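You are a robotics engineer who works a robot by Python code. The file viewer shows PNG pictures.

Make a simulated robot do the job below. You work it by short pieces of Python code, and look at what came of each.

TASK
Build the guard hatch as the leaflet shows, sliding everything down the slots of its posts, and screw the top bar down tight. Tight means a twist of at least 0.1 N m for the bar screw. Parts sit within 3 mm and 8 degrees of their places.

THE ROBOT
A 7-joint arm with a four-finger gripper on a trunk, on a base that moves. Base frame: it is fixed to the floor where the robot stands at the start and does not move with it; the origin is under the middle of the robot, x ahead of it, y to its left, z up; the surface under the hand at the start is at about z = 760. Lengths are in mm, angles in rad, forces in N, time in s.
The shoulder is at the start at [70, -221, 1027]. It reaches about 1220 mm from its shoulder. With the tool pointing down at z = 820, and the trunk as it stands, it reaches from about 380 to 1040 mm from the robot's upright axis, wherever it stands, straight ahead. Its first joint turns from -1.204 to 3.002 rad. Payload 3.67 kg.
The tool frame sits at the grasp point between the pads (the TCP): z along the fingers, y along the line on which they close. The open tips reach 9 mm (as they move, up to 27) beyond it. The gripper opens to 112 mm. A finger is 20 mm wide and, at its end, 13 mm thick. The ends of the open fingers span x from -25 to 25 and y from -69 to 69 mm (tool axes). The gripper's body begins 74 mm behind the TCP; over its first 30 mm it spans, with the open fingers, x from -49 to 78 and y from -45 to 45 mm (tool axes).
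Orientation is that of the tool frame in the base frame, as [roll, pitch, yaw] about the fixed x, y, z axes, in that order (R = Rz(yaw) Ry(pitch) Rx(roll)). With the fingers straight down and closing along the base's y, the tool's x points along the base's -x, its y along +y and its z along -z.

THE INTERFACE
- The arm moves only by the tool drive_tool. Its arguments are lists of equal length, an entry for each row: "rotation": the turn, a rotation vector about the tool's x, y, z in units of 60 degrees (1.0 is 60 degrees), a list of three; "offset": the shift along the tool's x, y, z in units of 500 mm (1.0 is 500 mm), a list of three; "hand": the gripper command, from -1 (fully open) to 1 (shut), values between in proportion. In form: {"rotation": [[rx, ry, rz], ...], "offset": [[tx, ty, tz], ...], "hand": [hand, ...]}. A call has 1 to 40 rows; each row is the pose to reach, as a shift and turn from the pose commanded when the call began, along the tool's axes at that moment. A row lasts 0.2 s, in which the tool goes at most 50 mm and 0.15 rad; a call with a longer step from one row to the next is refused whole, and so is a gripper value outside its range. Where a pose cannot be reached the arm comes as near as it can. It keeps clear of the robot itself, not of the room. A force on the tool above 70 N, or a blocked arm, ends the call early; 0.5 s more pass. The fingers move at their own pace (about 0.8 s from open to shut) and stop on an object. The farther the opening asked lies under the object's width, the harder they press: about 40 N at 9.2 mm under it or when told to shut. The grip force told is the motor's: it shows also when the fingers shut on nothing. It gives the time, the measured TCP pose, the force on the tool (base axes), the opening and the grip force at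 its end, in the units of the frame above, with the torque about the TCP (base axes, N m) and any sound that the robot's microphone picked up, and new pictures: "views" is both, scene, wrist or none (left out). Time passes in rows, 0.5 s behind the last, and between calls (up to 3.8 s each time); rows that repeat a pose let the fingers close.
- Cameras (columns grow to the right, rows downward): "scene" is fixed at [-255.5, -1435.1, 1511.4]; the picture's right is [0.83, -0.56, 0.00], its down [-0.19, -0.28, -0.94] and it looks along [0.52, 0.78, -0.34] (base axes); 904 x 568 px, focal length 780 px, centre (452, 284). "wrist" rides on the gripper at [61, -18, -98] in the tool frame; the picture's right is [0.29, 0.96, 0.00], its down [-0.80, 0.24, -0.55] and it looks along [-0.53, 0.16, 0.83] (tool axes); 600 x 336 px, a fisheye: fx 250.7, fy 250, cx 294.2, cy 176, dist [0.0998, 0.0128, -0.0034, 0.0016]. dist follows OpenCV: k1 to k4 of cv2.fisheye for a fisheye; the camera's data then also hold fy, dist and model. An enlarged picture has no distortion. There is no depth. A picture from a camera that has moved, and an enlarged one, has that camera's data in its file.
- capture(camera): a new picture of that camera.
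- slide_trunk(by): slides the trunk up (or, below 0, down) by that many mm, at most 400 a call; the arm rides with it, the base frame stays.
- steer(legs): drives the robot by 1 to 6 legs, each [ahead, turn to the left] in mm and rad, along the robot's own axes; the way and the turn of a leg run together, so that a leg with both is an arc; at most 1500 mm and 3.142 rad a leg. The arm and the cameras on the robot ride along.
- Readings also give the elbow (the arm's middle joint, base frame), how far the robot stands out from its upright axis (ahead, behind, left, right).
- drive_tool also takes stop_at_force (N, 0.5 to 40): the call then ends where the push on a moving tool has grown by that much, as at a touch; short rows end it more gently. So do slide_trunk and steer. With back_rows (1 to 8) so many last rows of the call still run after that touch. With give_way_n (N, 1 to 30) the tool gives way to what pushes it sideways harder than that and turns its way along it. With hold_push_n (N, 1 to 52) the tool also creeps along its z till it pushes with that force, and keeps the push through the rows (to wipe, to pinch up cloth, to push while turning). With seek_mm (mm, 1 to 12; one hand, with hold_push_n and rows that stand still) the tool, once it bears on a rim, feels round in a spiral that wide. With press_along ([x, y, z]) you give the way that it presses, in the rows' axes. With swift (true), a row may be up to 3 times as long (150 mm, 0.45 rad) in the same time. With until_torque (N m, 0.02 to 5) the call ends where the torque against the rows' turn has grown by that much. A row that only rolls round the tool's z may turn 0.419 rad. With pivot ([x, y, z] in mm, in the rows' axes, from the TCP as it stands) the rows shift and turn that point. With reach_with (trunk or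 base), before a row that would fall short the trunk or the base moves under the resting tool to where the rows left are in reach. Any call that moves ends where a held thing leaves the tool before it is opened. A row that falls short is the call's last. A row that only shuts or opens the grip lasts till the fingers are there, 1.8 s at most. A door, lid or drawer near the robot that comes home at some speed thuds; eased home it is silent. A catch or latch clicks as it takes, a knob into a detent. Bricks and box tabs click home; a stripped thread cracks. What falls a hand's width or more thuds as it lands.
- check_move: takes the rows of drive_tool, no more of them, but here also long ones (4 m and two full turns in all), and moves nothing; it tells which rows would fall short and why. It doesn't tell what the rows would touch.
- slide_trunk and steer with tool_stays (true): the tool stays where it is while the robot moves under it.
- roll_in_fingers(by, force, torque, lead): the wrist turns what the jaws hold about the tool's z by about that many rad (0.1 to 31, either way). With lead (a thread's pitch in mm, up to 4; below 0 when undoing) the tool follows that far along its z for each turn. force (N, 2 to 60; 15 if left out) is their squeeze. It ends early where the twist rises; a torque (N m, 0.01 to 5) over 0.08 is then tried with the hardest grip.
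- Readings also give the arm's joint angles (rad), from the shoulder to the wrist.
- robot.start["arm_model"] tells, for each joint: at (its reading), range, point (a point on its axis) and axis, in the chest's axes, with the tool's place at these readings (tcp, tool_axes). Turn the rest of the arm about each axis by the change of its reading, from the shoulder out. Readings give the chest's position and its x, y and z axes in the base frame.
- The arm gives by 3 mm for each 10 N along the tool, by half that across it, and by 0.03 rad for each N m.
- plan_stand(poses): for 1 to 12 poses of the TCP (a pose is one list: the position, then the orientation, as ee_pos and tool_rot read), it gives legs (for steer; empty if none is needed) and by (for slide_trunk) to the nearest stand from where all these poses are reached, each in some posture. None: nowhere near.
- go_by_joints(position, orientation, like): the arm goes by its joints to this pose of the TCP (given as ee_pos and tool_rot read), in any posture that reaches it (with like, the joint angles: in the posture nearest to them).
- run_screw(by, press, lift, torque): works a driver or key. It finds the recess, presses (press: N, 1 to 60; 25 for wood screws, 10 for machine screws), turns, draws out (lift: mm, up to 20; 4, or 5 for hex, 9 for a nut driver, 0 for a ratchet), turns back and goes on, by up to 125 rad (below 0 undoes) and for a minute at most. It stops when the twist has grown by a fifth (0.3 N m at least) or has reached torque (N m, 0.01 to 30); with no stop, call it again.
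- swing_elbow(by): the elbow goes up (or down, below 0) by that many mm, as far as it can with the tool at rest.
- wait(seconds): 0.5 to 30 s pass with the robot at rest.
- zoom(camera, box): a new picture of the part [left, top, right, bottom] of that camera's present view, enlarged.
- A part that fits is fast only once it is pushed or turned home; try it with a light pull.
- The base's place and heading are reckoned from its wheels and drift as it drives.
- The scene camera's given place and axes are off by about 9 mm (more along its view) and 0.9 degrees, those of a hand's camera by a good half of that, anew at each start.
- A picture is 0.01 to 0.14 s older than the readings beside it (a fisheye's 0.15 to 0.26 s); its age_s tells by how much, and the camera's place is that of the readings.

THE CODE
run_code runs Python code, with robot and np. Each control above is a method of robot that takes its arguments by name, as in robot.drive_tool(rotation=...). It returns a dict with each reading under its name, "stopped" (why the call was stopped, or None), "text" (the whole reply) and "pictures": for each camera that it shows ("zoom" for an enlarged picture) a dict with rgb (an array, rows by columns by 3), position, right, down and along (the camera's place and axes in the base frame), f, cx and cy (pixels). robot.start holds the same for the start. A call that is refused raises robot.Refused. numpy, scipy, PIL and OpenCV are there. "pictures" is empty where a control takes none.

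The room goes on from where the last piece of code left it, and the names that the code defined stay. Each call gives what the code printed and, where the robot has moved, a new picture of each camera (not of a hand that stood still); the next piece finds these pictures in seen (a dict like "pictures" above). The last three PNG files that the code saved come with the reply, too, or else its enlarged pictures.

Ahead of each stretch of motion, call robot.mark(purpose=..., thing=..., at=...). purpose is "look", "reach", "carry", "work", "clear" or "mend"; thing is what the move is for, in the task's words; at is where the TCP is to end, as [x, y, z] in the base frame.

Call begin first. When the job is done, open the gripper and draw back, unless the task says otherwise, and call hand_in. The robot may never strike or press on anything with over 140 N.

Request:
begin()

```text
The code runs in /workdir/runs/start0.
clock: 0.0
ee_pos: [622.4, -131.6, 1200.6]
tool_rot: [3.141, -0.001, -3.141]
ft_force: [0.7, -1.1, -1.2]
moment: [-0.01, 0.01, 0.03]
width: 112.0
grasp_force: 0.1
joint angles: [2.96, 0.236, 0.405, 1.785, -0.298, -1.29, 0.457]
elbow: [195.7, -328.3, 1523.3]
trunk travel left (down, up): [-475.0, 365.0]
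robot x, y, heading: [2.1, -2.2, -0.002]
stands out: [682.0, 280.0, 300.0, 412.0]
chest position: [0.8, -0.8, 1028.3]
chest axes: [[1.0, 0.0, -0.0001], [0.0, 1.0, 0.0003], [0.0001, -0.0003, 1.0]]
at 0 s; pictures: scene, wrist
```

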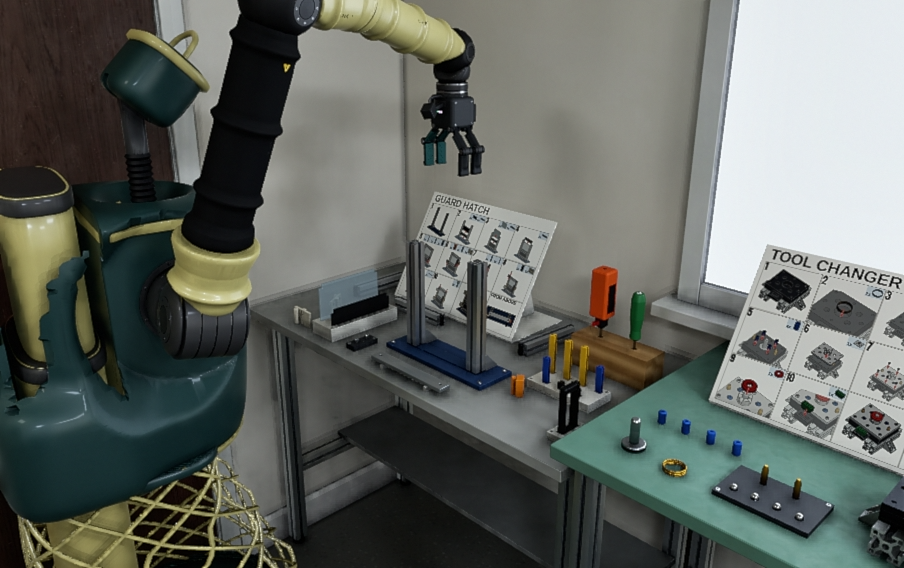

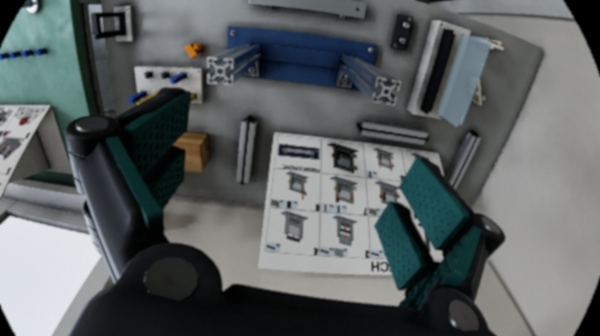

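```python
import json
print({k:v for k,v in robot.start.items() if k not in('pictures',)})
for k,p in robot.start['pictures'].items():
    print(k,{a:b for a,b in p.items() if a!='rgb'})
r=robot.zoom(camera='scene',box=[390,180,570,345])
print(r['pictures']['zoom']['rgb'].shape, {a:b for a,b in r['pictures']['zoom'].items() if a!='rgb'})
r=robot.zoom(camera='scene',box=[280,230,470,400])
r=robot.zoom(camera='scene',box=[460,250,680,450])
```

```text
{'stopped': None, 'text': 'clock: 0.0\nee_pos: [622.4, -131.6, 1200.6]\ntool_rot: [3.141, -0.001, -3.141]\nft_force: [0.7, -1.1, -1.2]\nmoment: [-0.01, 0.01, 0.03]\nwidth: 112.0\ngrasp_force: 0.1\njoint angles: [2.96, 0.236, 0.405, 1.785, -0.298, -1.29, 0.457]\nelbow: [195.7, -328.3, 1523.3]\ntrunk travel left (down, up): [-475.0, 365.0]\nrobot x, y, heading: [2.1, -2.2, -0.002]\nstands out: [682.0, 280.0, 300.0, 412.0]\nchest position: [0.8, -0.8, 1028.3]\nchest axes: [[1.0, 0.0, -0.0001], [0.0, 1.0, 0.0003], [0.0001, -0.0003, 1.0]]', 'clock': 0.0, 'ee_pos': [622.4, -131.6, 1200.6], 'tool_rot': [3.141, -0.001, -3.141], 'ft_force': [0.7, -1.1, -1.2], 'moment': [-0.01, 0.01, 0.03], 'width': 112.0, 'grasp_force': 0.1, 'joint angles': [2.96, 0.236, 0.405, 1.785, -0.298, -1.29, 0.457], 'elbow': [195.7, -328.3, 1523.3], 'trunk travel left (down, up)': [-475.0, 365.0], 'robot x, y, heading': [2.1, -2.2, -0.002], 'stands out': [682.0, 280.0, 300.0, 412.0], 'chest position': [0.8, -0.8, 1028.3], 'chest axes': [[1.0, 0.0, -0.0001], [0.0, 1.0, 0.0003], [0.0001, -0.0003, 1.0]], 'arm_model': {'at': [2.96008, 0.23614, 0.40492, 1.78495, -0.29845, -1.29032, 0.45693], 'range': [[-1.15192, 2.96706], [-0.40143, 2.56563], [-2.56563, 2.56563], [0.03491, 2.51327], [-2.86234, 2.86234], [-2.00713, 2.00713], [-3.00197, 3.00197]], 'point': [[69.9, -135.9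, 0.1], [69.9, -221.2, 0.2], [97.2, -257.6, 149.4], [194.8, -328.7, 494.7], [340.6, -268.9, 485.8], [622.1, -130.6, 395.4], [622.1, -130.6, 340.4]], 'axis': [[0.0, -1.0, 0.0003], [0.9836, -0.0001, -0.1805], [0.1755, -0.2336, 0.9564], [-0.3487, 0.8937, 0.2823], [0.8624, 0.4239, -0.2768], [0.4412, -0.8974, 0.0003], [0.0001, -0.0003, -1.0]], 'slides': [False, False, False, False, False, False, False], 'tcp': [622.1, -130.6, 173.9], 'tool_axes': [[-1.0, -0.0001, -0.0001], [-0.0001, 1.0, -0.0003], [0.0001, -0.0003, -1.0]]}}
scene {'position': array([ -255.5, -1435.1,  1511.4]), 'right': array([ 0.8316, -0.5554,  0.    ]), 'down': array([-0.1861, -0.2786, -0.9422]), 'along': array([ 0.5233,  0.7835, -0.335 ]), 'f': 780.3, 'cx': 452.0, 'cy': 284.0, 'age_s': 0.049}
wrist {'position': array([ 561.9, -151.4, 1297.6]), 'right': array([-2.883e-01,  9.576e-01,  9.000e-04]), 'down': array([0.7972, 0.2395, 0.5542]), 'along': array([ 0.5305,  0.1604, -0.8324]), 'f': 250.7, 'cx': 294.2, 'cy': 176.0, 'fy': 250.0, 'dist': array([ 0.0998,  0.0128, -0.0034,  0.0016]), 'model': 'fisheye', 'age_s': 0.199}
(568, 904, 3) {'position': array([ -255.5, -1435.1,  1511.4]), 'right': array([ 0.8316, -0.5554,  0.    ]), 'down': array([-0.1861, -0.2786, -0.9422]), 'along': array([ 0.5233,  0.7835, -0.335 ]), 'f': 2686.1, 'cx': 355.6, 'cy': 358.0, 'age_s': 0.049}
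at 0 s; pictures: 002_zoom.png, 003_zoom.png, 004_zoom.png
```

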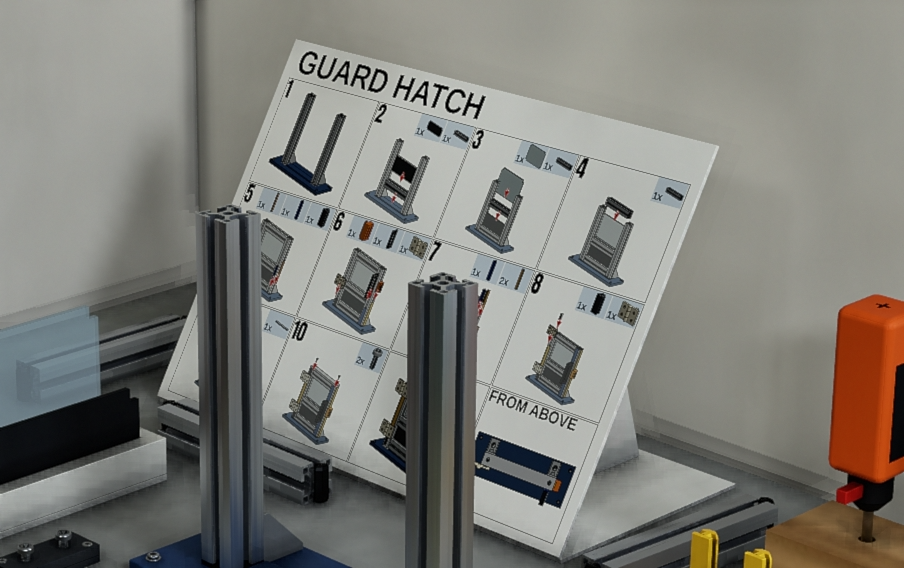

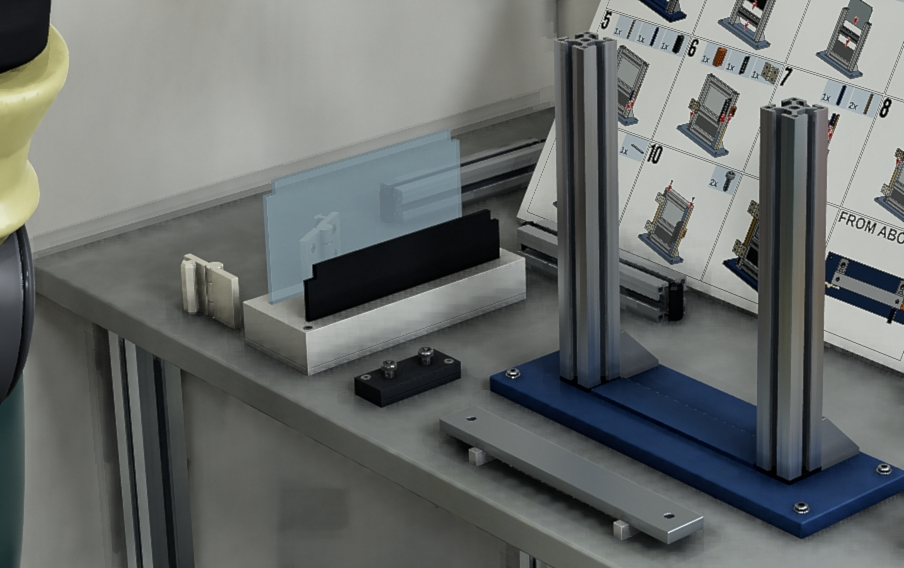

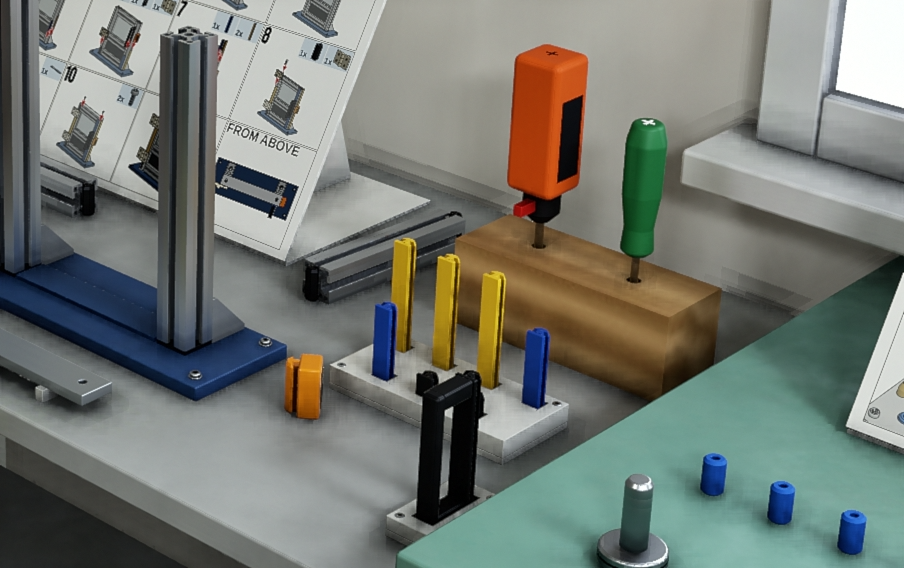

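```python
from PIL import Image
import cv2
def Z(cam,box,name=None):
    r=robot.zoom(camera=cam,box=box); p=r['pictures']['zoom']
    if name: Image.fromarray(p['rgb']).save(name)
    return p
a=Z('scene',[420,195,500,250],'a.png')
b=Z('scene',[475,205,555,265],'b.png')
c=Z('scene',[410,225,490,280],'c.png')
```

```text
at 0 s; pictures: a.png, b.png, c.png
```

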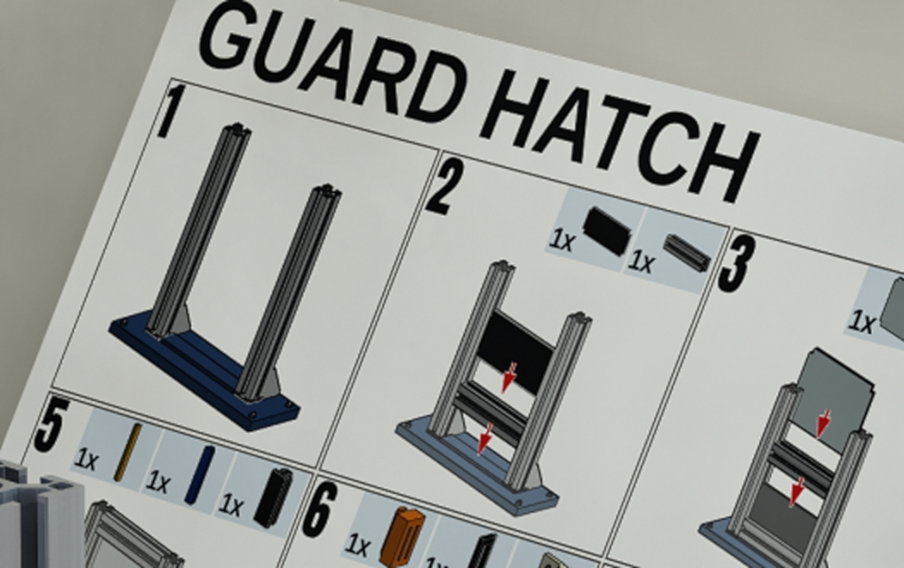

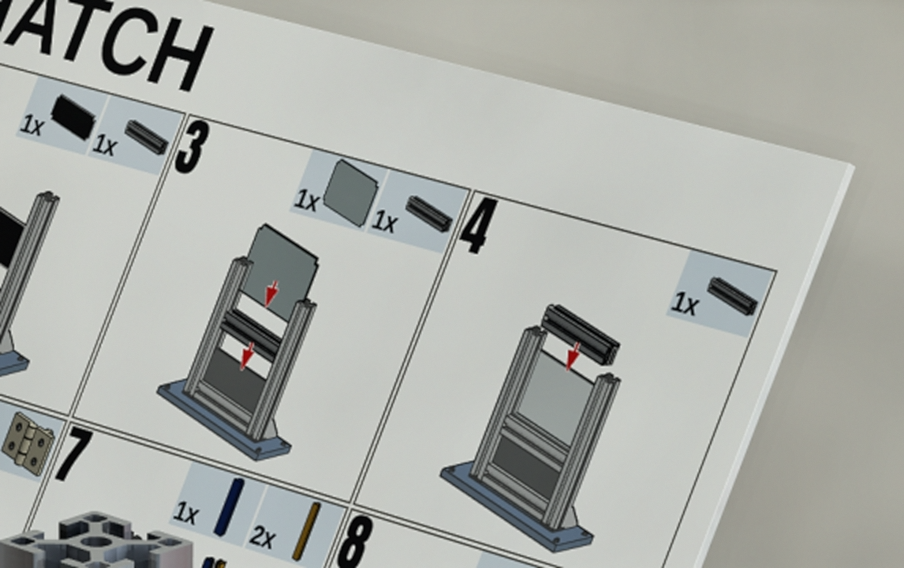

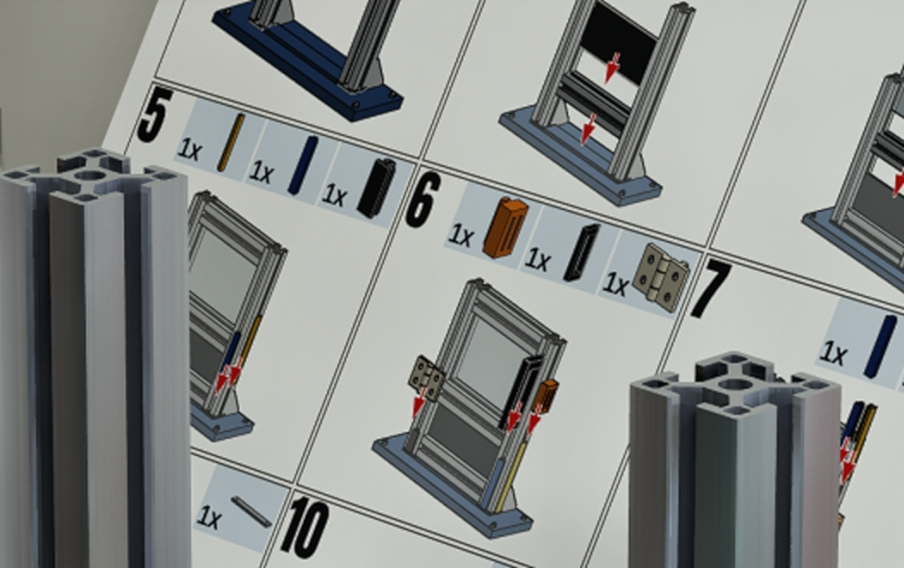

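```python
a=Z('scene',[465,245,545,305],'a.png')
b=Z('scene',[405,265,485,320],'b.png')
c=Z('scene',[455,285,535,340],'c.png')
```

```text
at 0 s; pictures: a.png, b.png, c.png
```

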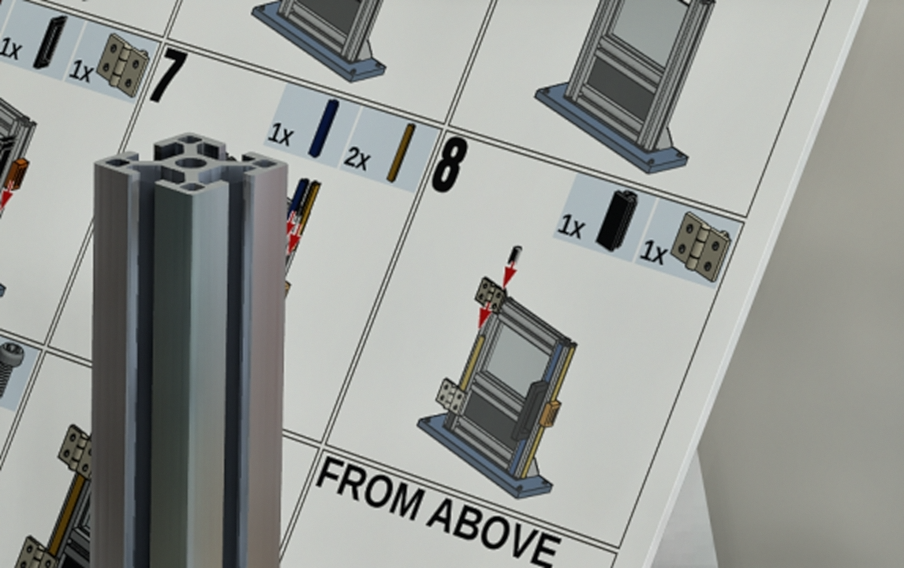

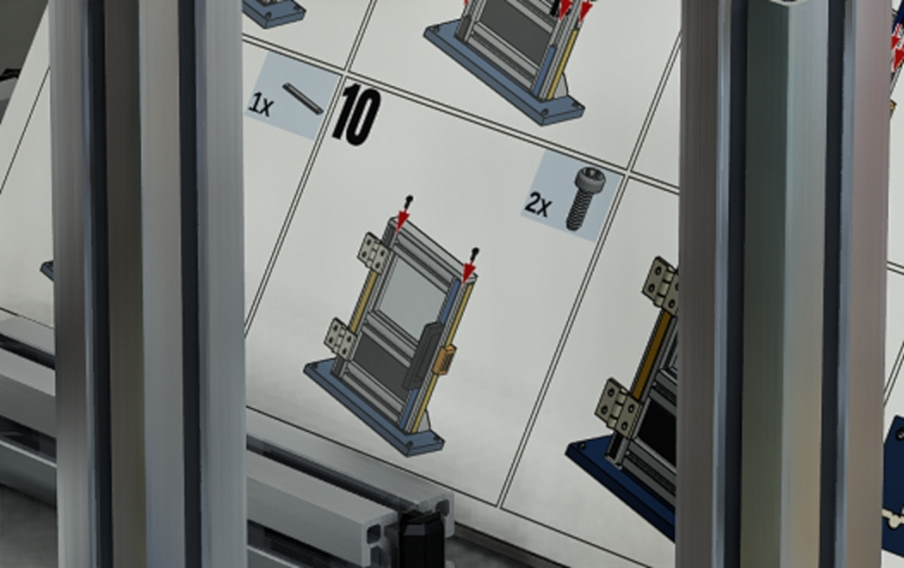

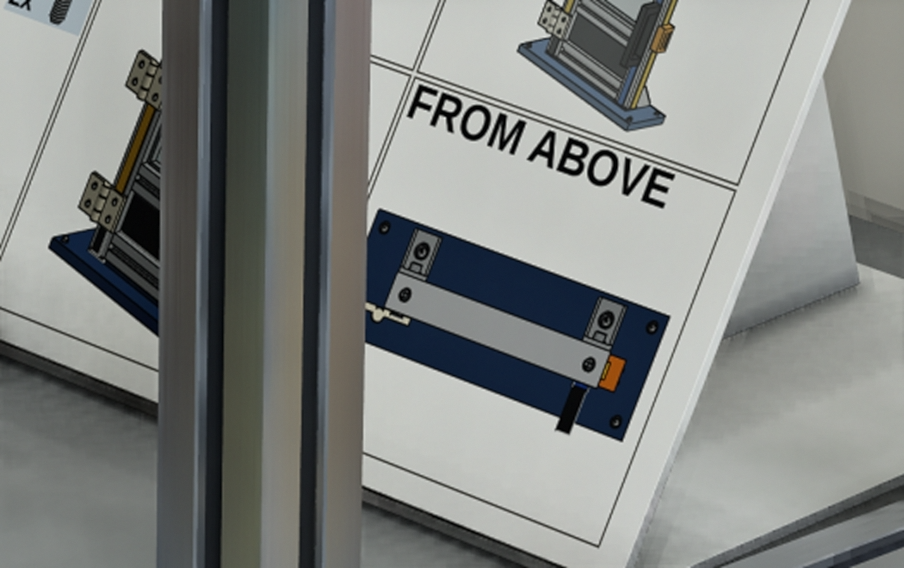

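```python
a=Z('wrist',[250,120,450,285],'a.png')
b=Z('wrist',[190,0,420,130],'b.png')
c=Z('wrist',[70,0,270,130],'c.png')
print({k:v for k,v in a.items() if k!='rgb'})
```

```text
{'position': array([ 561.9, -151.4, 1297.6]), 'right': array([-2.883e-01,  9.576e-01,  9.000e-04]), 'down': array([0.7972, 0.2395, 0.5542]), 'along': array([ 0.5305,  0.1604, -0.8324]), 'f': 664.1, 'cx': 123.2, 'cy': 215.4, 'age_s': 0.199}
at 0 s; pictures: a.png, b.png, c.png
```

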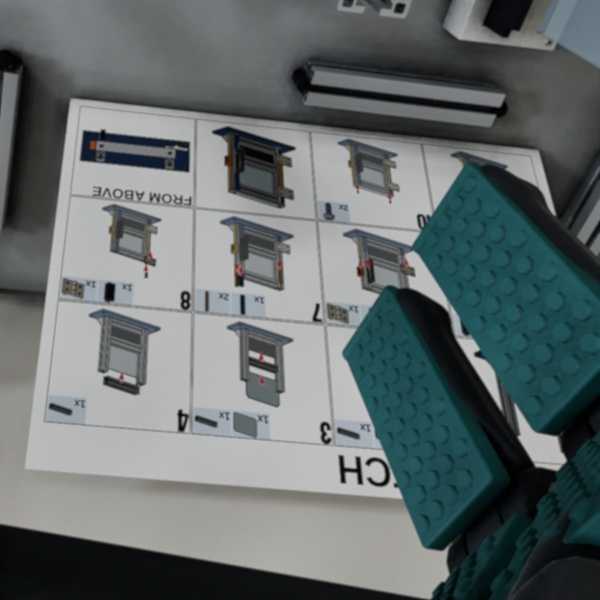

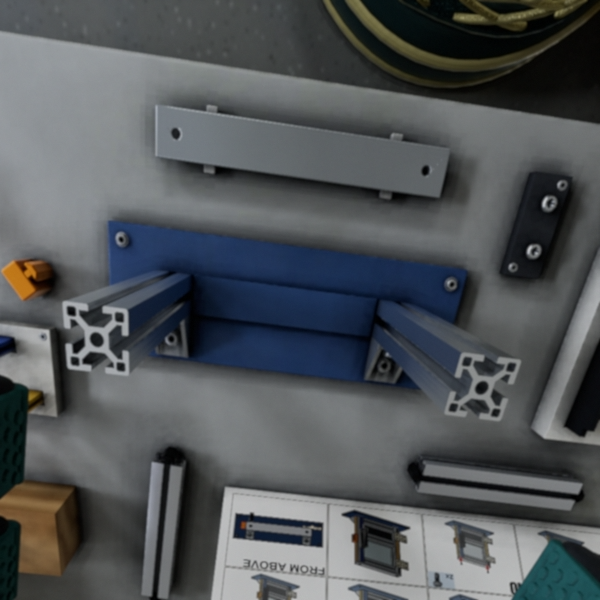

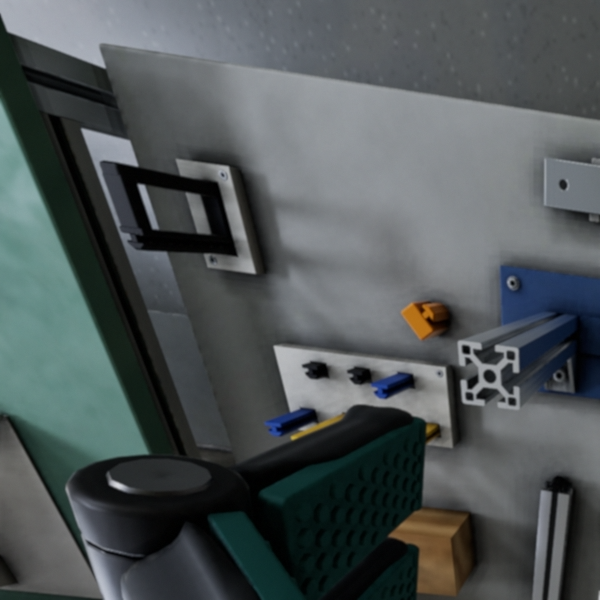

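```python
a=Z('wrist',[315,135,375,185],'a.png')
b=Z('wrist',[315,170,375,215],'b.png')
c=Z('wrist',[355,135,435,215],'c.png')
for n in 'abc':
    im=Image.open(n+'.png').rotate(180).resize((1000,1000),Image.LANCZOS); im.save(n+'.png')
```

```text
at 0 s; pictures: a.png, b.png, c.png
```

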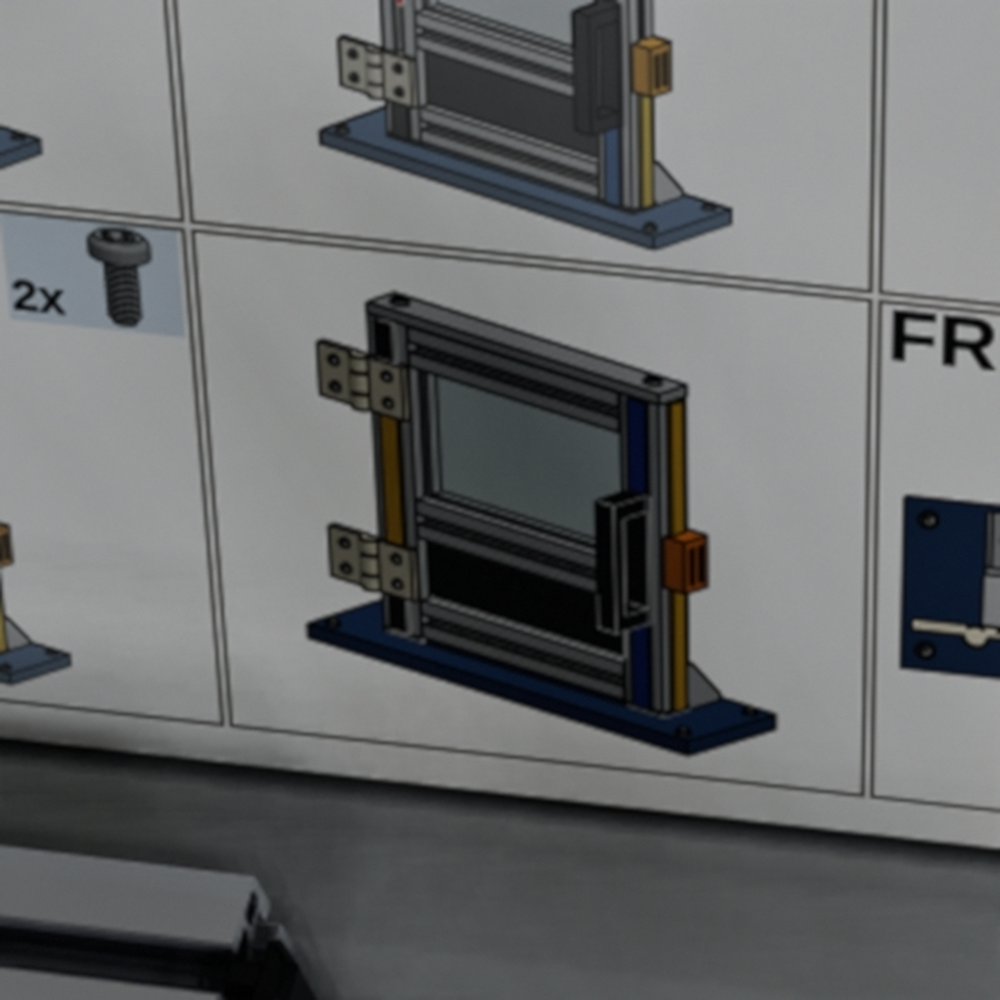

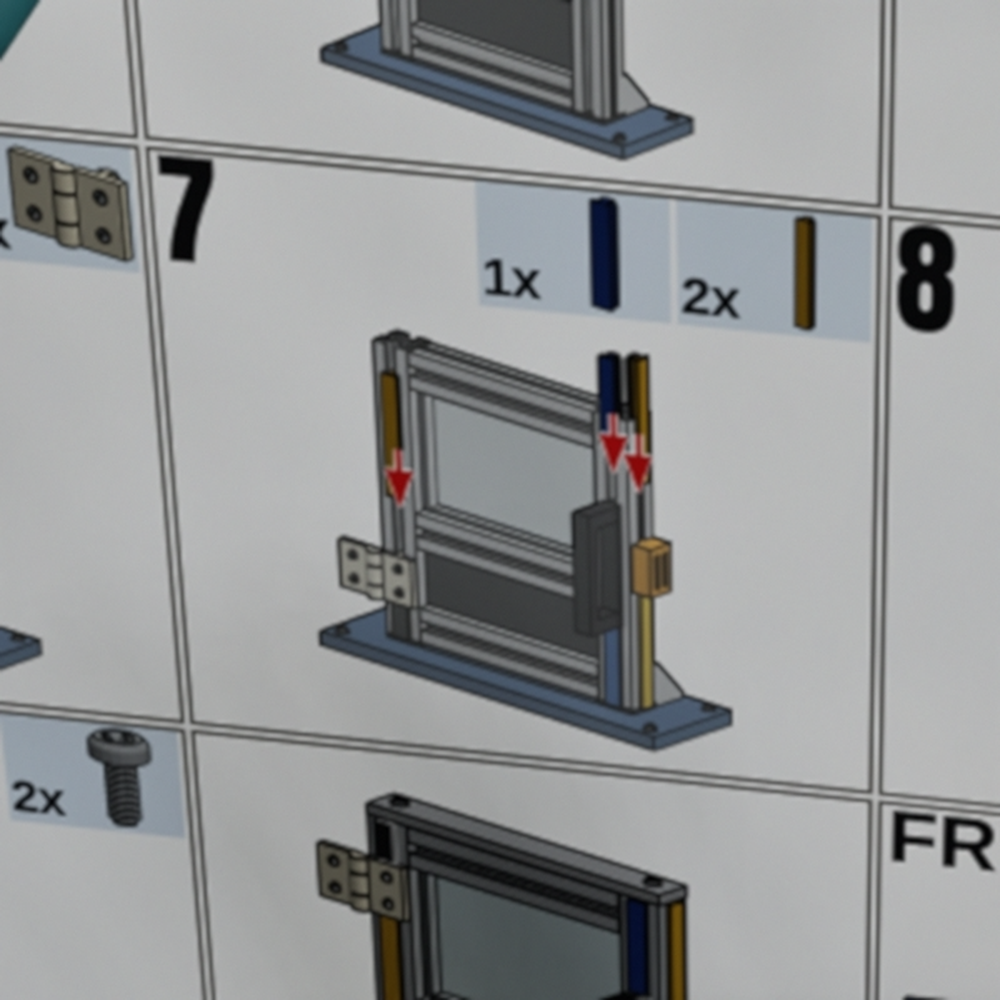

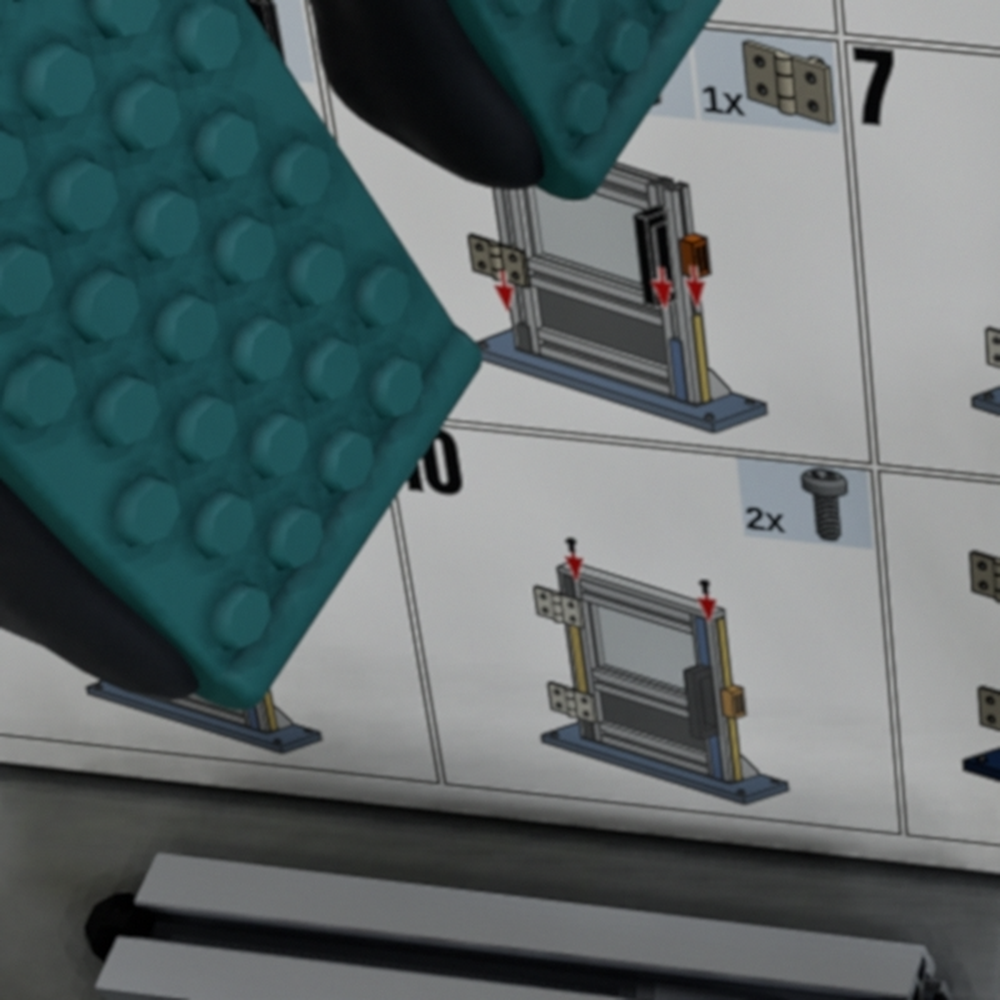

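```python
a=Z('wrist',[380,0,540,140],'a.png')
b=Z('wrist',[400,100,520,220],'b.png')
c=Z('wrist',[120,30,220,130],'c.png')
```

```text
at 0 s; pictures: a.png, b.png, c.png
```

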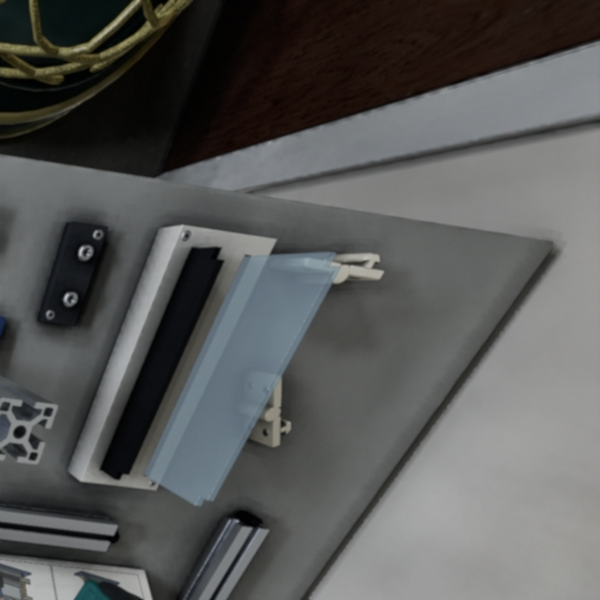

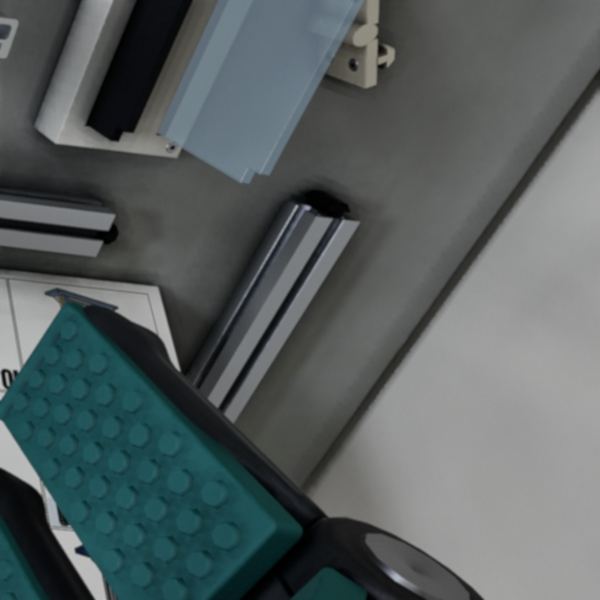

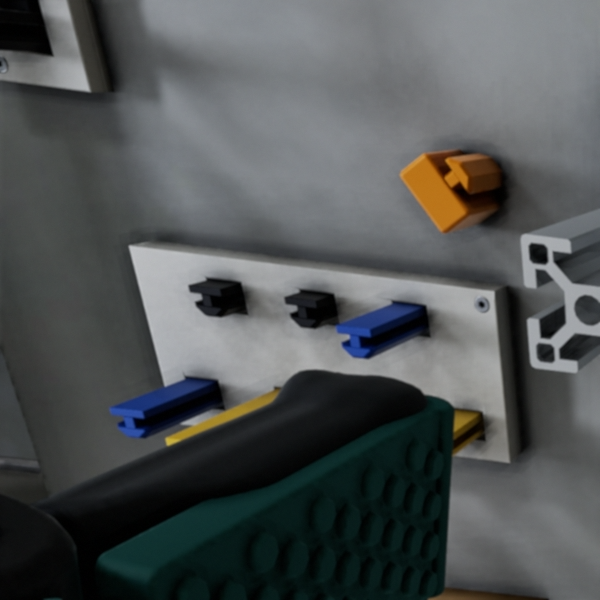

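```python
from scipy.spatial.transform import Rotation as Rot
import pickle, os
np.set_printoptions(precision=2,suppress=True,linewidth=150)
def ray(p,u,v):
    if p.get('model')=='fisheye':
        K=np.array([[p['f'],0,p['cx']],[0,p['fy'],p['cy']],[0,0,1.]])
        q=cv2.fisheye.undistortPoints(np.array([[[u,v]]],float),K,np.array(p['dist'],float))[0,0]
        x,y=q
    else:
        x=(u-p['cx'])/p['f']; y=(v-p['cy'])/p['f']
    d=np.array(p['along'])+x*np.array(p['right'])+y*np.array(p['down'])
    return np.array(p['position'],float),d/np.linalg.norm(d)
def onz(p,u,v,z):
    o,d=ray(p,u,v); return o+d*(z-o[2])/d[2]
def proj(p,X):
    X=np.atleast_2d(np.array(X,float))-np.array(p['position'])
    c=np.stack([X@np.array(p['right']),X@np.array(p['down']),X@np.array(p['along'])],1)
    if p.get('model')=='fisheye':
        r=np.hypot(c[:,0],c[:,1]); th=np.arctan2(r,c[:,2]); k=p['dist']
        td=th*(1+k[0]*th**2+k[1]*th**4+k[2]*th**6+k[3]*th**8)
        s=td/np.maximum(r,1e-9)
        return np.stack([p['cx']+p['f']*c[:,0]*s,p['cy']+p['fy']*c[:,1]*s],1)
    return np.stack([p['cx']+p['f']*c[:,0]/c[:,2],p['cy']+p['f']*c[:,1]/c[:,2]],1)
def tri(*obs):
    A=np.zeros((3,3));b=np.zeros(3);R=[]
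    for p,u,v in obs:
        o,d=ray(p,u,v);M=np.eye(3)-np.outer(d,d);A+=M;b+=M@o;R.append((o,M))
    X=np.linalg.solve(A,b)
    return X,[round(float(np.linalg.norm(M@(X-o))),2) for o,M in R]
def zat(cam,X,half,name=None,base=None):
    # zoom about a world point; half = half width in px of the present view
    p=base if base is not None else robot.capture(camera=cam)['pictures'][cam]
    u,v=proj(p,X)[0]
    W,H=(904,568) if cam=='scene' else (600,336)
    hx=half; hy=half*(568/904 if cam=='scene' else 1)
    u=min(max(u,hx),W-hx); v=min(max(v,hy),H-hy)
    return Z(cam,[int(round(u-hx)),int(round(v-hy)),int(round(u+hx)),int(round(v+hy))],name)
S0=robot.start['pictures']['scene']; W0=robot.start['pictures']['wrist']
wR=Z('wrist',[195,45,245,95],'a.png'); wL=Z('wrist',[360,65,410,115],'b.png')
sT=Z('scene',[395,215,505,285],'c.png')
for p in (wR,wL,sT): print({k:v for k,v in p.items() if k in('f','cx','cy')},p['along'])
```

```text
{'f': 2238.3, 'cx': 1019.3, 'cy': 1326.5} [ 0.53  0.16 -0.83]
{'f': 2238.3, 'cx': -574.8, 'cy': 1130.5} [ 0.53  0.16 -0.83]
{'f': 6331.4, 'cx': 468.2, 'cy': 559.9} [ 0.52  0.78 -0.34]
at 0 s; pictures: a.png, b.png, c.png
```

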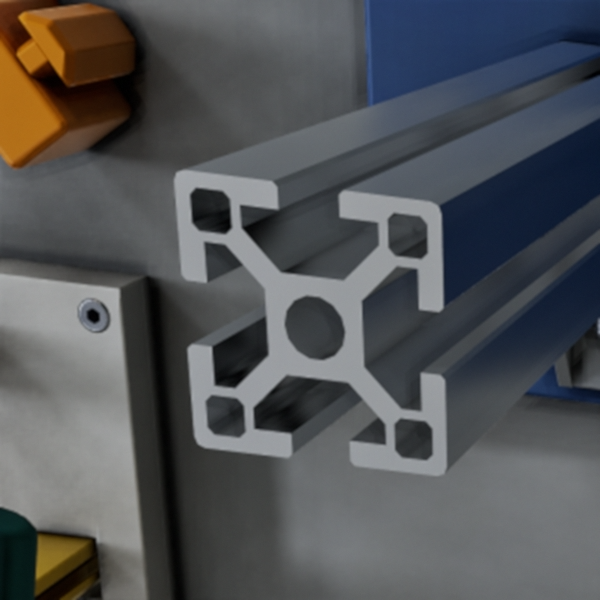

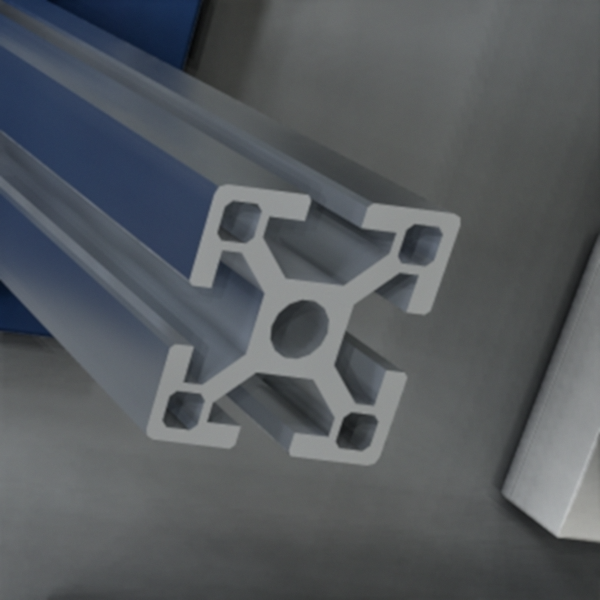

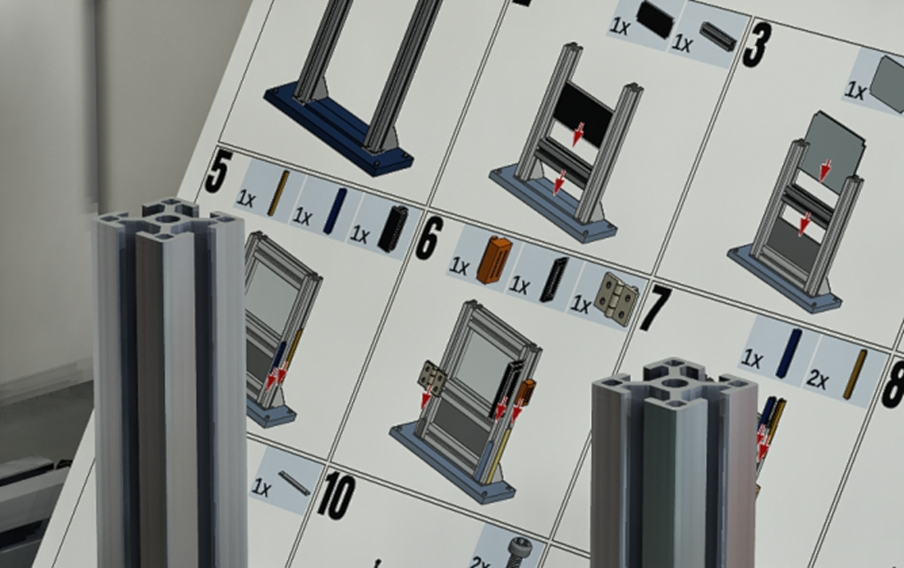

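```python
PR,e=tri((wR,315,327),(sT,674,383));print(PR,e)
PL,e=tri((wL,300,328),(sT,168,218));print(PL,e)
print(np.linalg.norm(PR-PL))
for z in (PR[2],):
    c=[onz(wR,*q,z) for q in [(173,169),(443,203),(446,477),(195,448)]]
    print(np.array(c),[np.linalg.norm(c[i]-c[(i+1)%4]) for i in range(4)])
    c=[onz(wL,*q,z) for q in [(219,183),(463,212),(378,467),(146,439)]]
    print(np.array(c),[np.linalg.norm(c[i]-c[(i+1)%4]) for i in range(4)])
# mosaics
W0t=[]
for x0 in range(40,560,70):
    for y0 in range(0,240,70):
        W0t.append(Z('wrist',[x0,y0,x0+84,y0+84]))
S0t=[]
for x0 in range(270,690,110):
    for y0 in range(180,470,70):
        S0t.append(Z('scene',[x0,y0,x0+140,y0+88]))
def ortho(tiles,z,x0,x1,y0,y1,res,grid=None,center=None):
    # top-down: image up = +x, image left = +y
    xs=np.arange(x1,x0,-res); ys=np.arange(y1,y0,-res)
    X,Y=np.meshgrid(xs,ys,indexing='ij')
    P=np.stack([X.ravel(),Y.ravel(),np.full(X.size,z)],1)
    out=np.zeros(X.shape+(3,),np.uint8); best=np.zeros(X.shape)
    for p in tiles:
        uv=proj(p,P).astype(np.float32); h,w=p['rgb'].shape[:2]
        u=uv[:,0].reshape(X.shape); v=uv[:,1].reshape(X.shape)
        m=np.minimum(np.minimum(u,w-1-u),np.minimum(v,h-1-v))
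        if m.max()<=0: continue
        im=cv2.remap(p['rgb'],u,v,cv2.INTER_CUBIC)
        s=m>best; out[s]=im[s]; best[s]=m[s]
    if grid:
        out=out.copy()
        ov=out.copy()
        for gx in np.arange(np.ceil(x0/grid)*grid,x1,grid):
            r=int(round((x1-gx)/res)); cv2.line(ov,(0,r),(out.shape[1],r),(255,255,0),1)
        for gy in np.arange(np.ceil(y0/grid)*grid,y1,grid):
            c=int(round((y1-gy)/res)); cv2.line(ov,(c,0),(c,out.shape[0]),(255,255,0),1)
        out=cv2.addWeighted(out,0.75,ov,0.25,0)
        for gx in np.arange(np.ceil(x0/grid)*grid,x1,grid):
            r=int(round((x1-gx)/res)); cv2.putText(out,'%g'%gx,(2,r-2),0,0.4,(255,80,80),1,cv2.LINE_AA)
        for gy in np.arange(np.ceil(y0/grid)*grid,y1,grid):
            c=int(round((y1-gy)/res)); cv2.putText(out,'%g'%gy,(c+2,12),0,0.4,(255,80,80),1,cv2.LINE_AA)
    return out
def save(im,n): Image.fromarray(im).save(n)
save(ortho(W0t,760,430,1050,-600,560,0.75,50),'a.png')
```

```text
[ 626.38 -212.59 1023.75] [3.06, 3.06]
[ 592.3   -29.72 1025.61] [5.44, 5.44]
186.02716238115195
[[ 617.5  -231.04 1023.75]
 [ 612.34 -202.28 1023.75]
 [ 641.14 -197.55 1023.75]
 [ 646.33 -226.04 1023.75]] [np.float64(29.22281089671302), np.float64(29.188351125190866), np.float64(28.95798497054801), np.float64(29.259439274173726)]
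[[ 585.21  -49.06 1023.75]
 [ 579.92  -20.57 1023.75]
 [ 609.03  -14.78 1023.75]
 [ 614.13  -43.65 1023.75]] [np.float64(28.977237848743226), np.float64(29.684791236598947), np.float64(29.313517263653246), np.float64(29.4272103757469)]
Traceback (most recent call last):
  File "code8", line 14, in <module>
    W0t.append(Z('wrist',[x0,y0,x0+84,y0+84]))
               ~^^^^^^^^^^^^^^^^^^^^^^^^^^^^^
  File "code2", line 5, in Z
    r=robot.zoom(camera=cam,box=box); p=r['pictures']['zoom']
Refused: 614 is not a number from 0 to 600
at 0 s; pictures: 048_zoom.png, 049_zoom.png, 050_zoom.png
```

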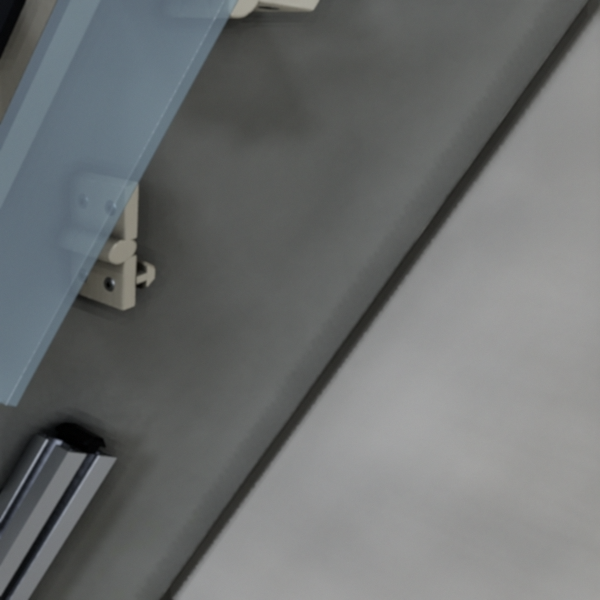

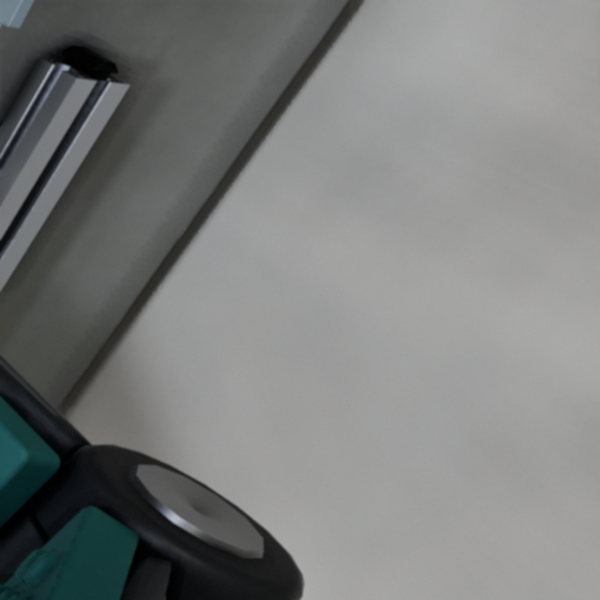

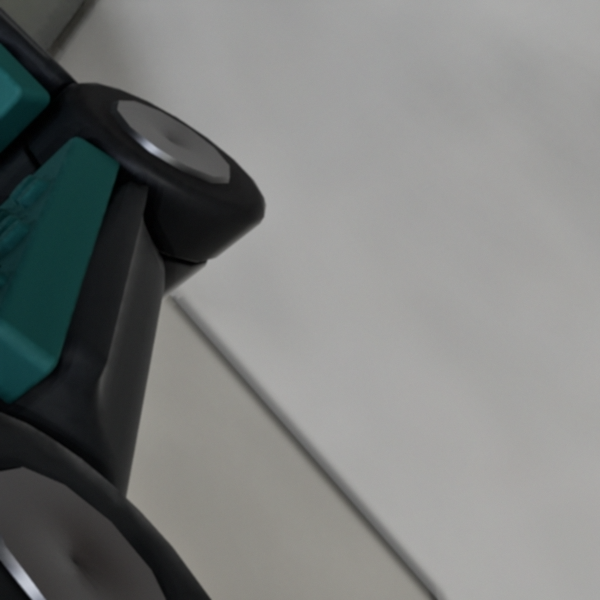

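```python
S0t=[]
for x0 in range(270,690,110):
    for y0 in range(180,470,70):
        S0t.append(Z('scene',[x0,y0,x0+140,y0+88]))
def ortho(tiles,z,x0,x1,y0,y1,res,grid=None):
    # top-down: image up = +x, image left = +y
    if isinstance(tiles,dict): tiles=[tiles]
    xs=np.arange(x1,x0,-res); ys=np.arange(y1,y0,-res)
    X,Y=np.meshgrid(xs,ys,indexing='ij')
    P=np.stack([X.ravel(),Y.ravel(),np.full(X.size,z)],1)
    out=np.zeros(X.shape+(3,),np.uint8); best=np.zeros(X.shape)
    for p in tiles:
        uv=proj(p,P).astype(np.float32); h,w=p['rgb'].shape[:2]
        u=uv[:,0].reshape(X.shape); v=uv[:,1].reshape(X.shape)
        m=np.minimum(np.minimum(u,w-1-u),np.minimum(v,h-1-v))
        if m.max()<=0: continue
        im=cv2.remap(p['rgb'],u,v,cv2.INTER_CUBIC)
        s=m>best; out[s]=im[s]; best[s]=m[s]
    if grid:
        ov=out.copy()
        for gx in np.arange(np.ceil(x0/grid)*grid,x1,grid):
            r=int(round((x1-gx)/res)); cv2.line(ov,(0,r),(out.shape[1],r),(255,255,0),1)
        for gy in np.arange(np.ceil(y0/grid)*grid,y1,grid):
            c=int(round((y1-gy)/res)); cv2.line(ov,(c,0),(c,out.shape[0]),(255,255,0),1)
        out=cv2.addWeighted(out,0.75,ov,0.25,0)
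        for gx in np.arange(np.ceil(x0/grid)*grid,x1,grid):
            r=int(round((x1-gx)/res)); cv2.putText(out,'%g'%gx,(2,r-2),0,0.4,(255,80,80),1,cv2.LINE_AA)
        for gy in np.arange(np.ceil(y0/grid)*grid,y1,grid):
            c=int(round((y1-gy)/res)); cv2.putText(out,'%g'%gy,(c+2,12),0,0.4,(255,80,80),1,cv2.LINE_AA)
    return out
def save(im,n): Image.fromarray(im).save(n)
save(ortho(W0t,760,400,1050,-620,460,0.75,50),'a.png')
save(ortho(S0t,760,400,1050,-620,460,0.75,50),'b.png')
```

```text
at 0 s; pictures: a.png, b.png
```

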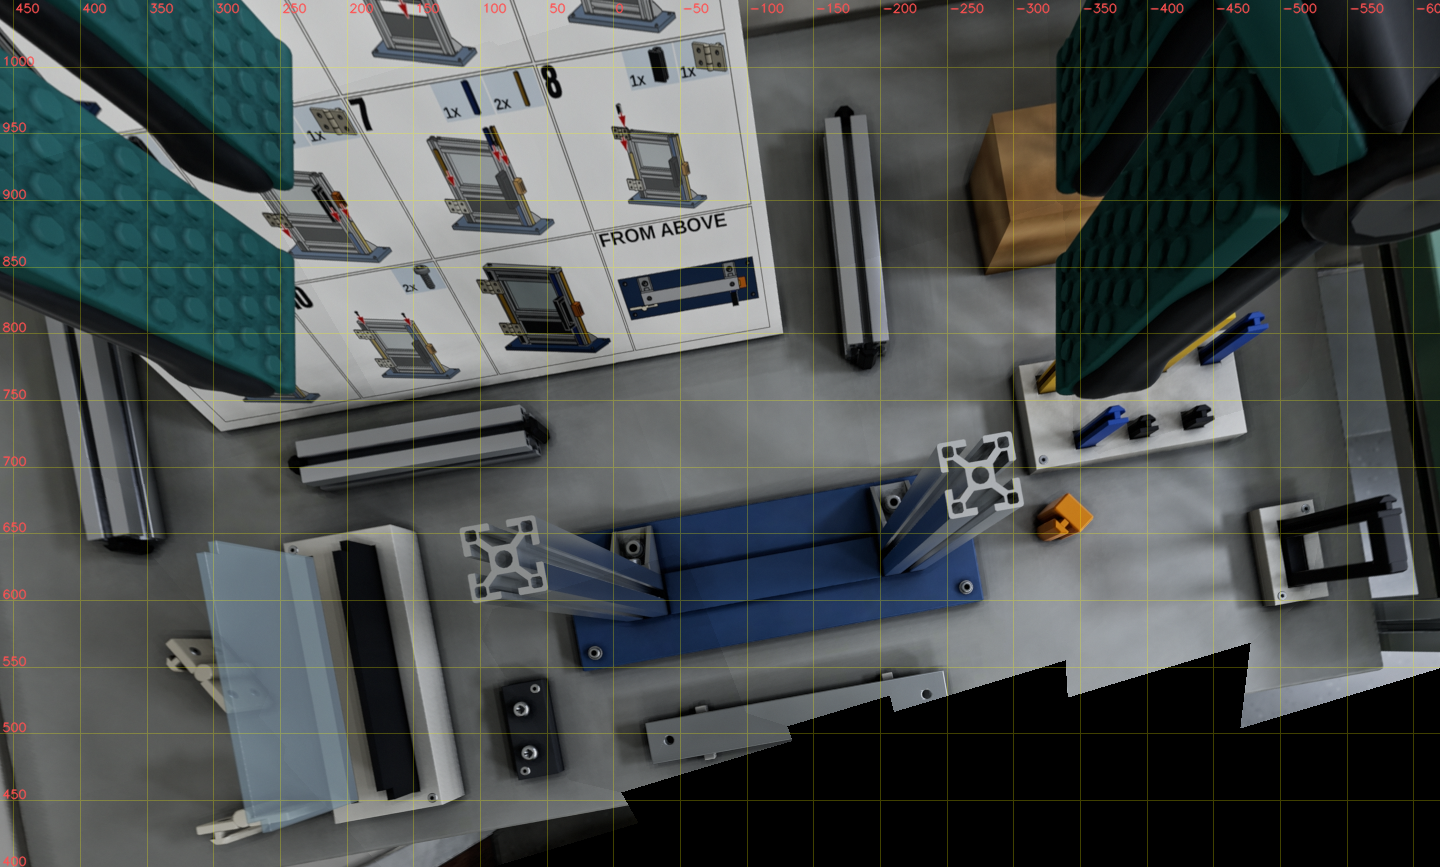

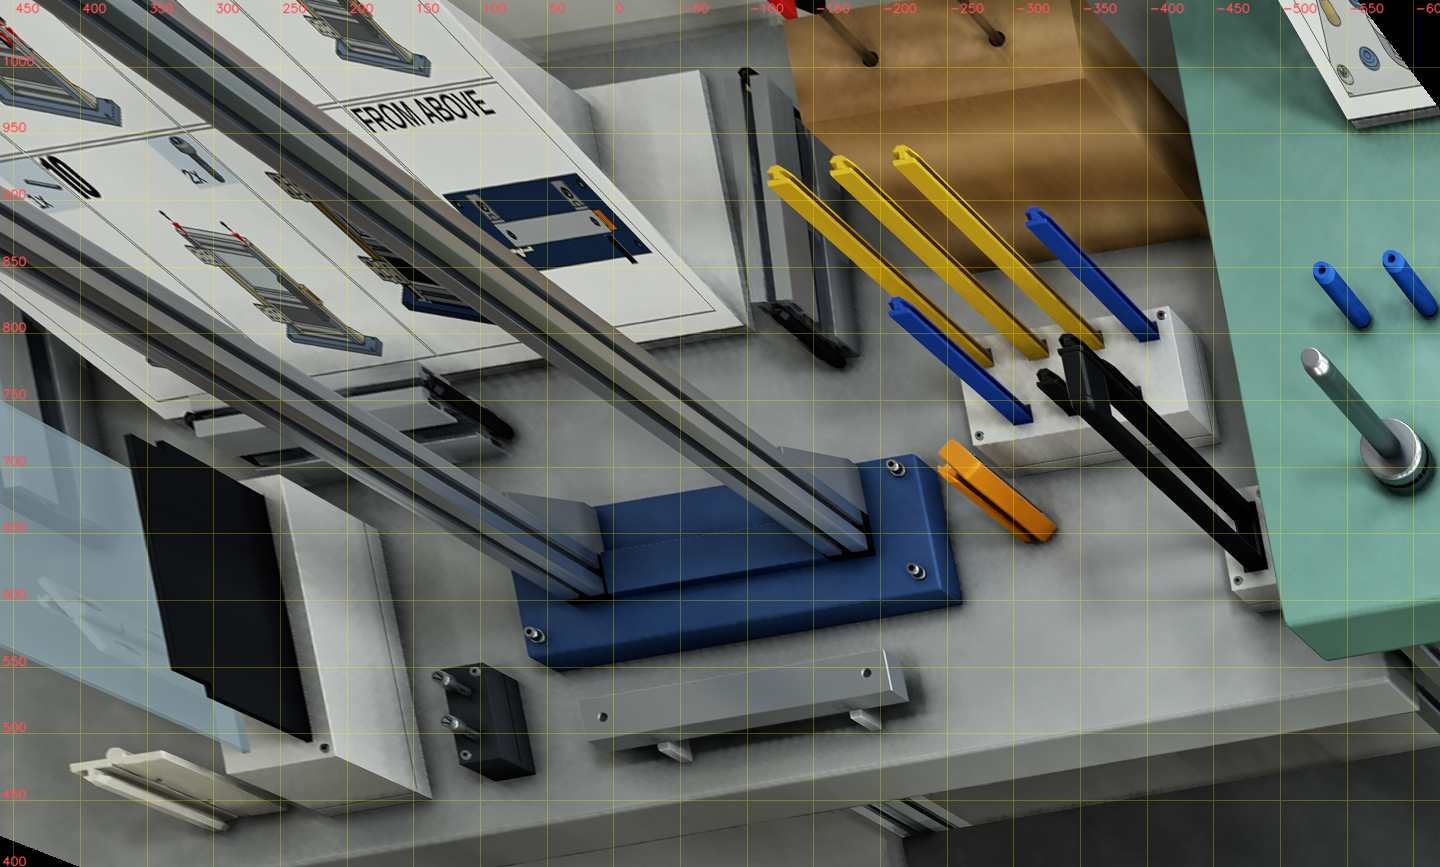

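```python
g=Z('scene',[380,60,540,180],'a.png')
st=Z('scene',[505,325,615,410],'b.png')
ws=Z('wrist',[125,55,195,125],'c.png')
r=robot.check_move(rotation=[[0,0,0]],offset=[[-0.2,0,0.2]],hand=[0]);print(r)
```

```text
{'stopped': None, 'text': 'every row is in reach', 'every row is in reach': '', 'pictures': {}}
at 0 s; pictures: scene, wrist, a.png, b.png, c.png
```

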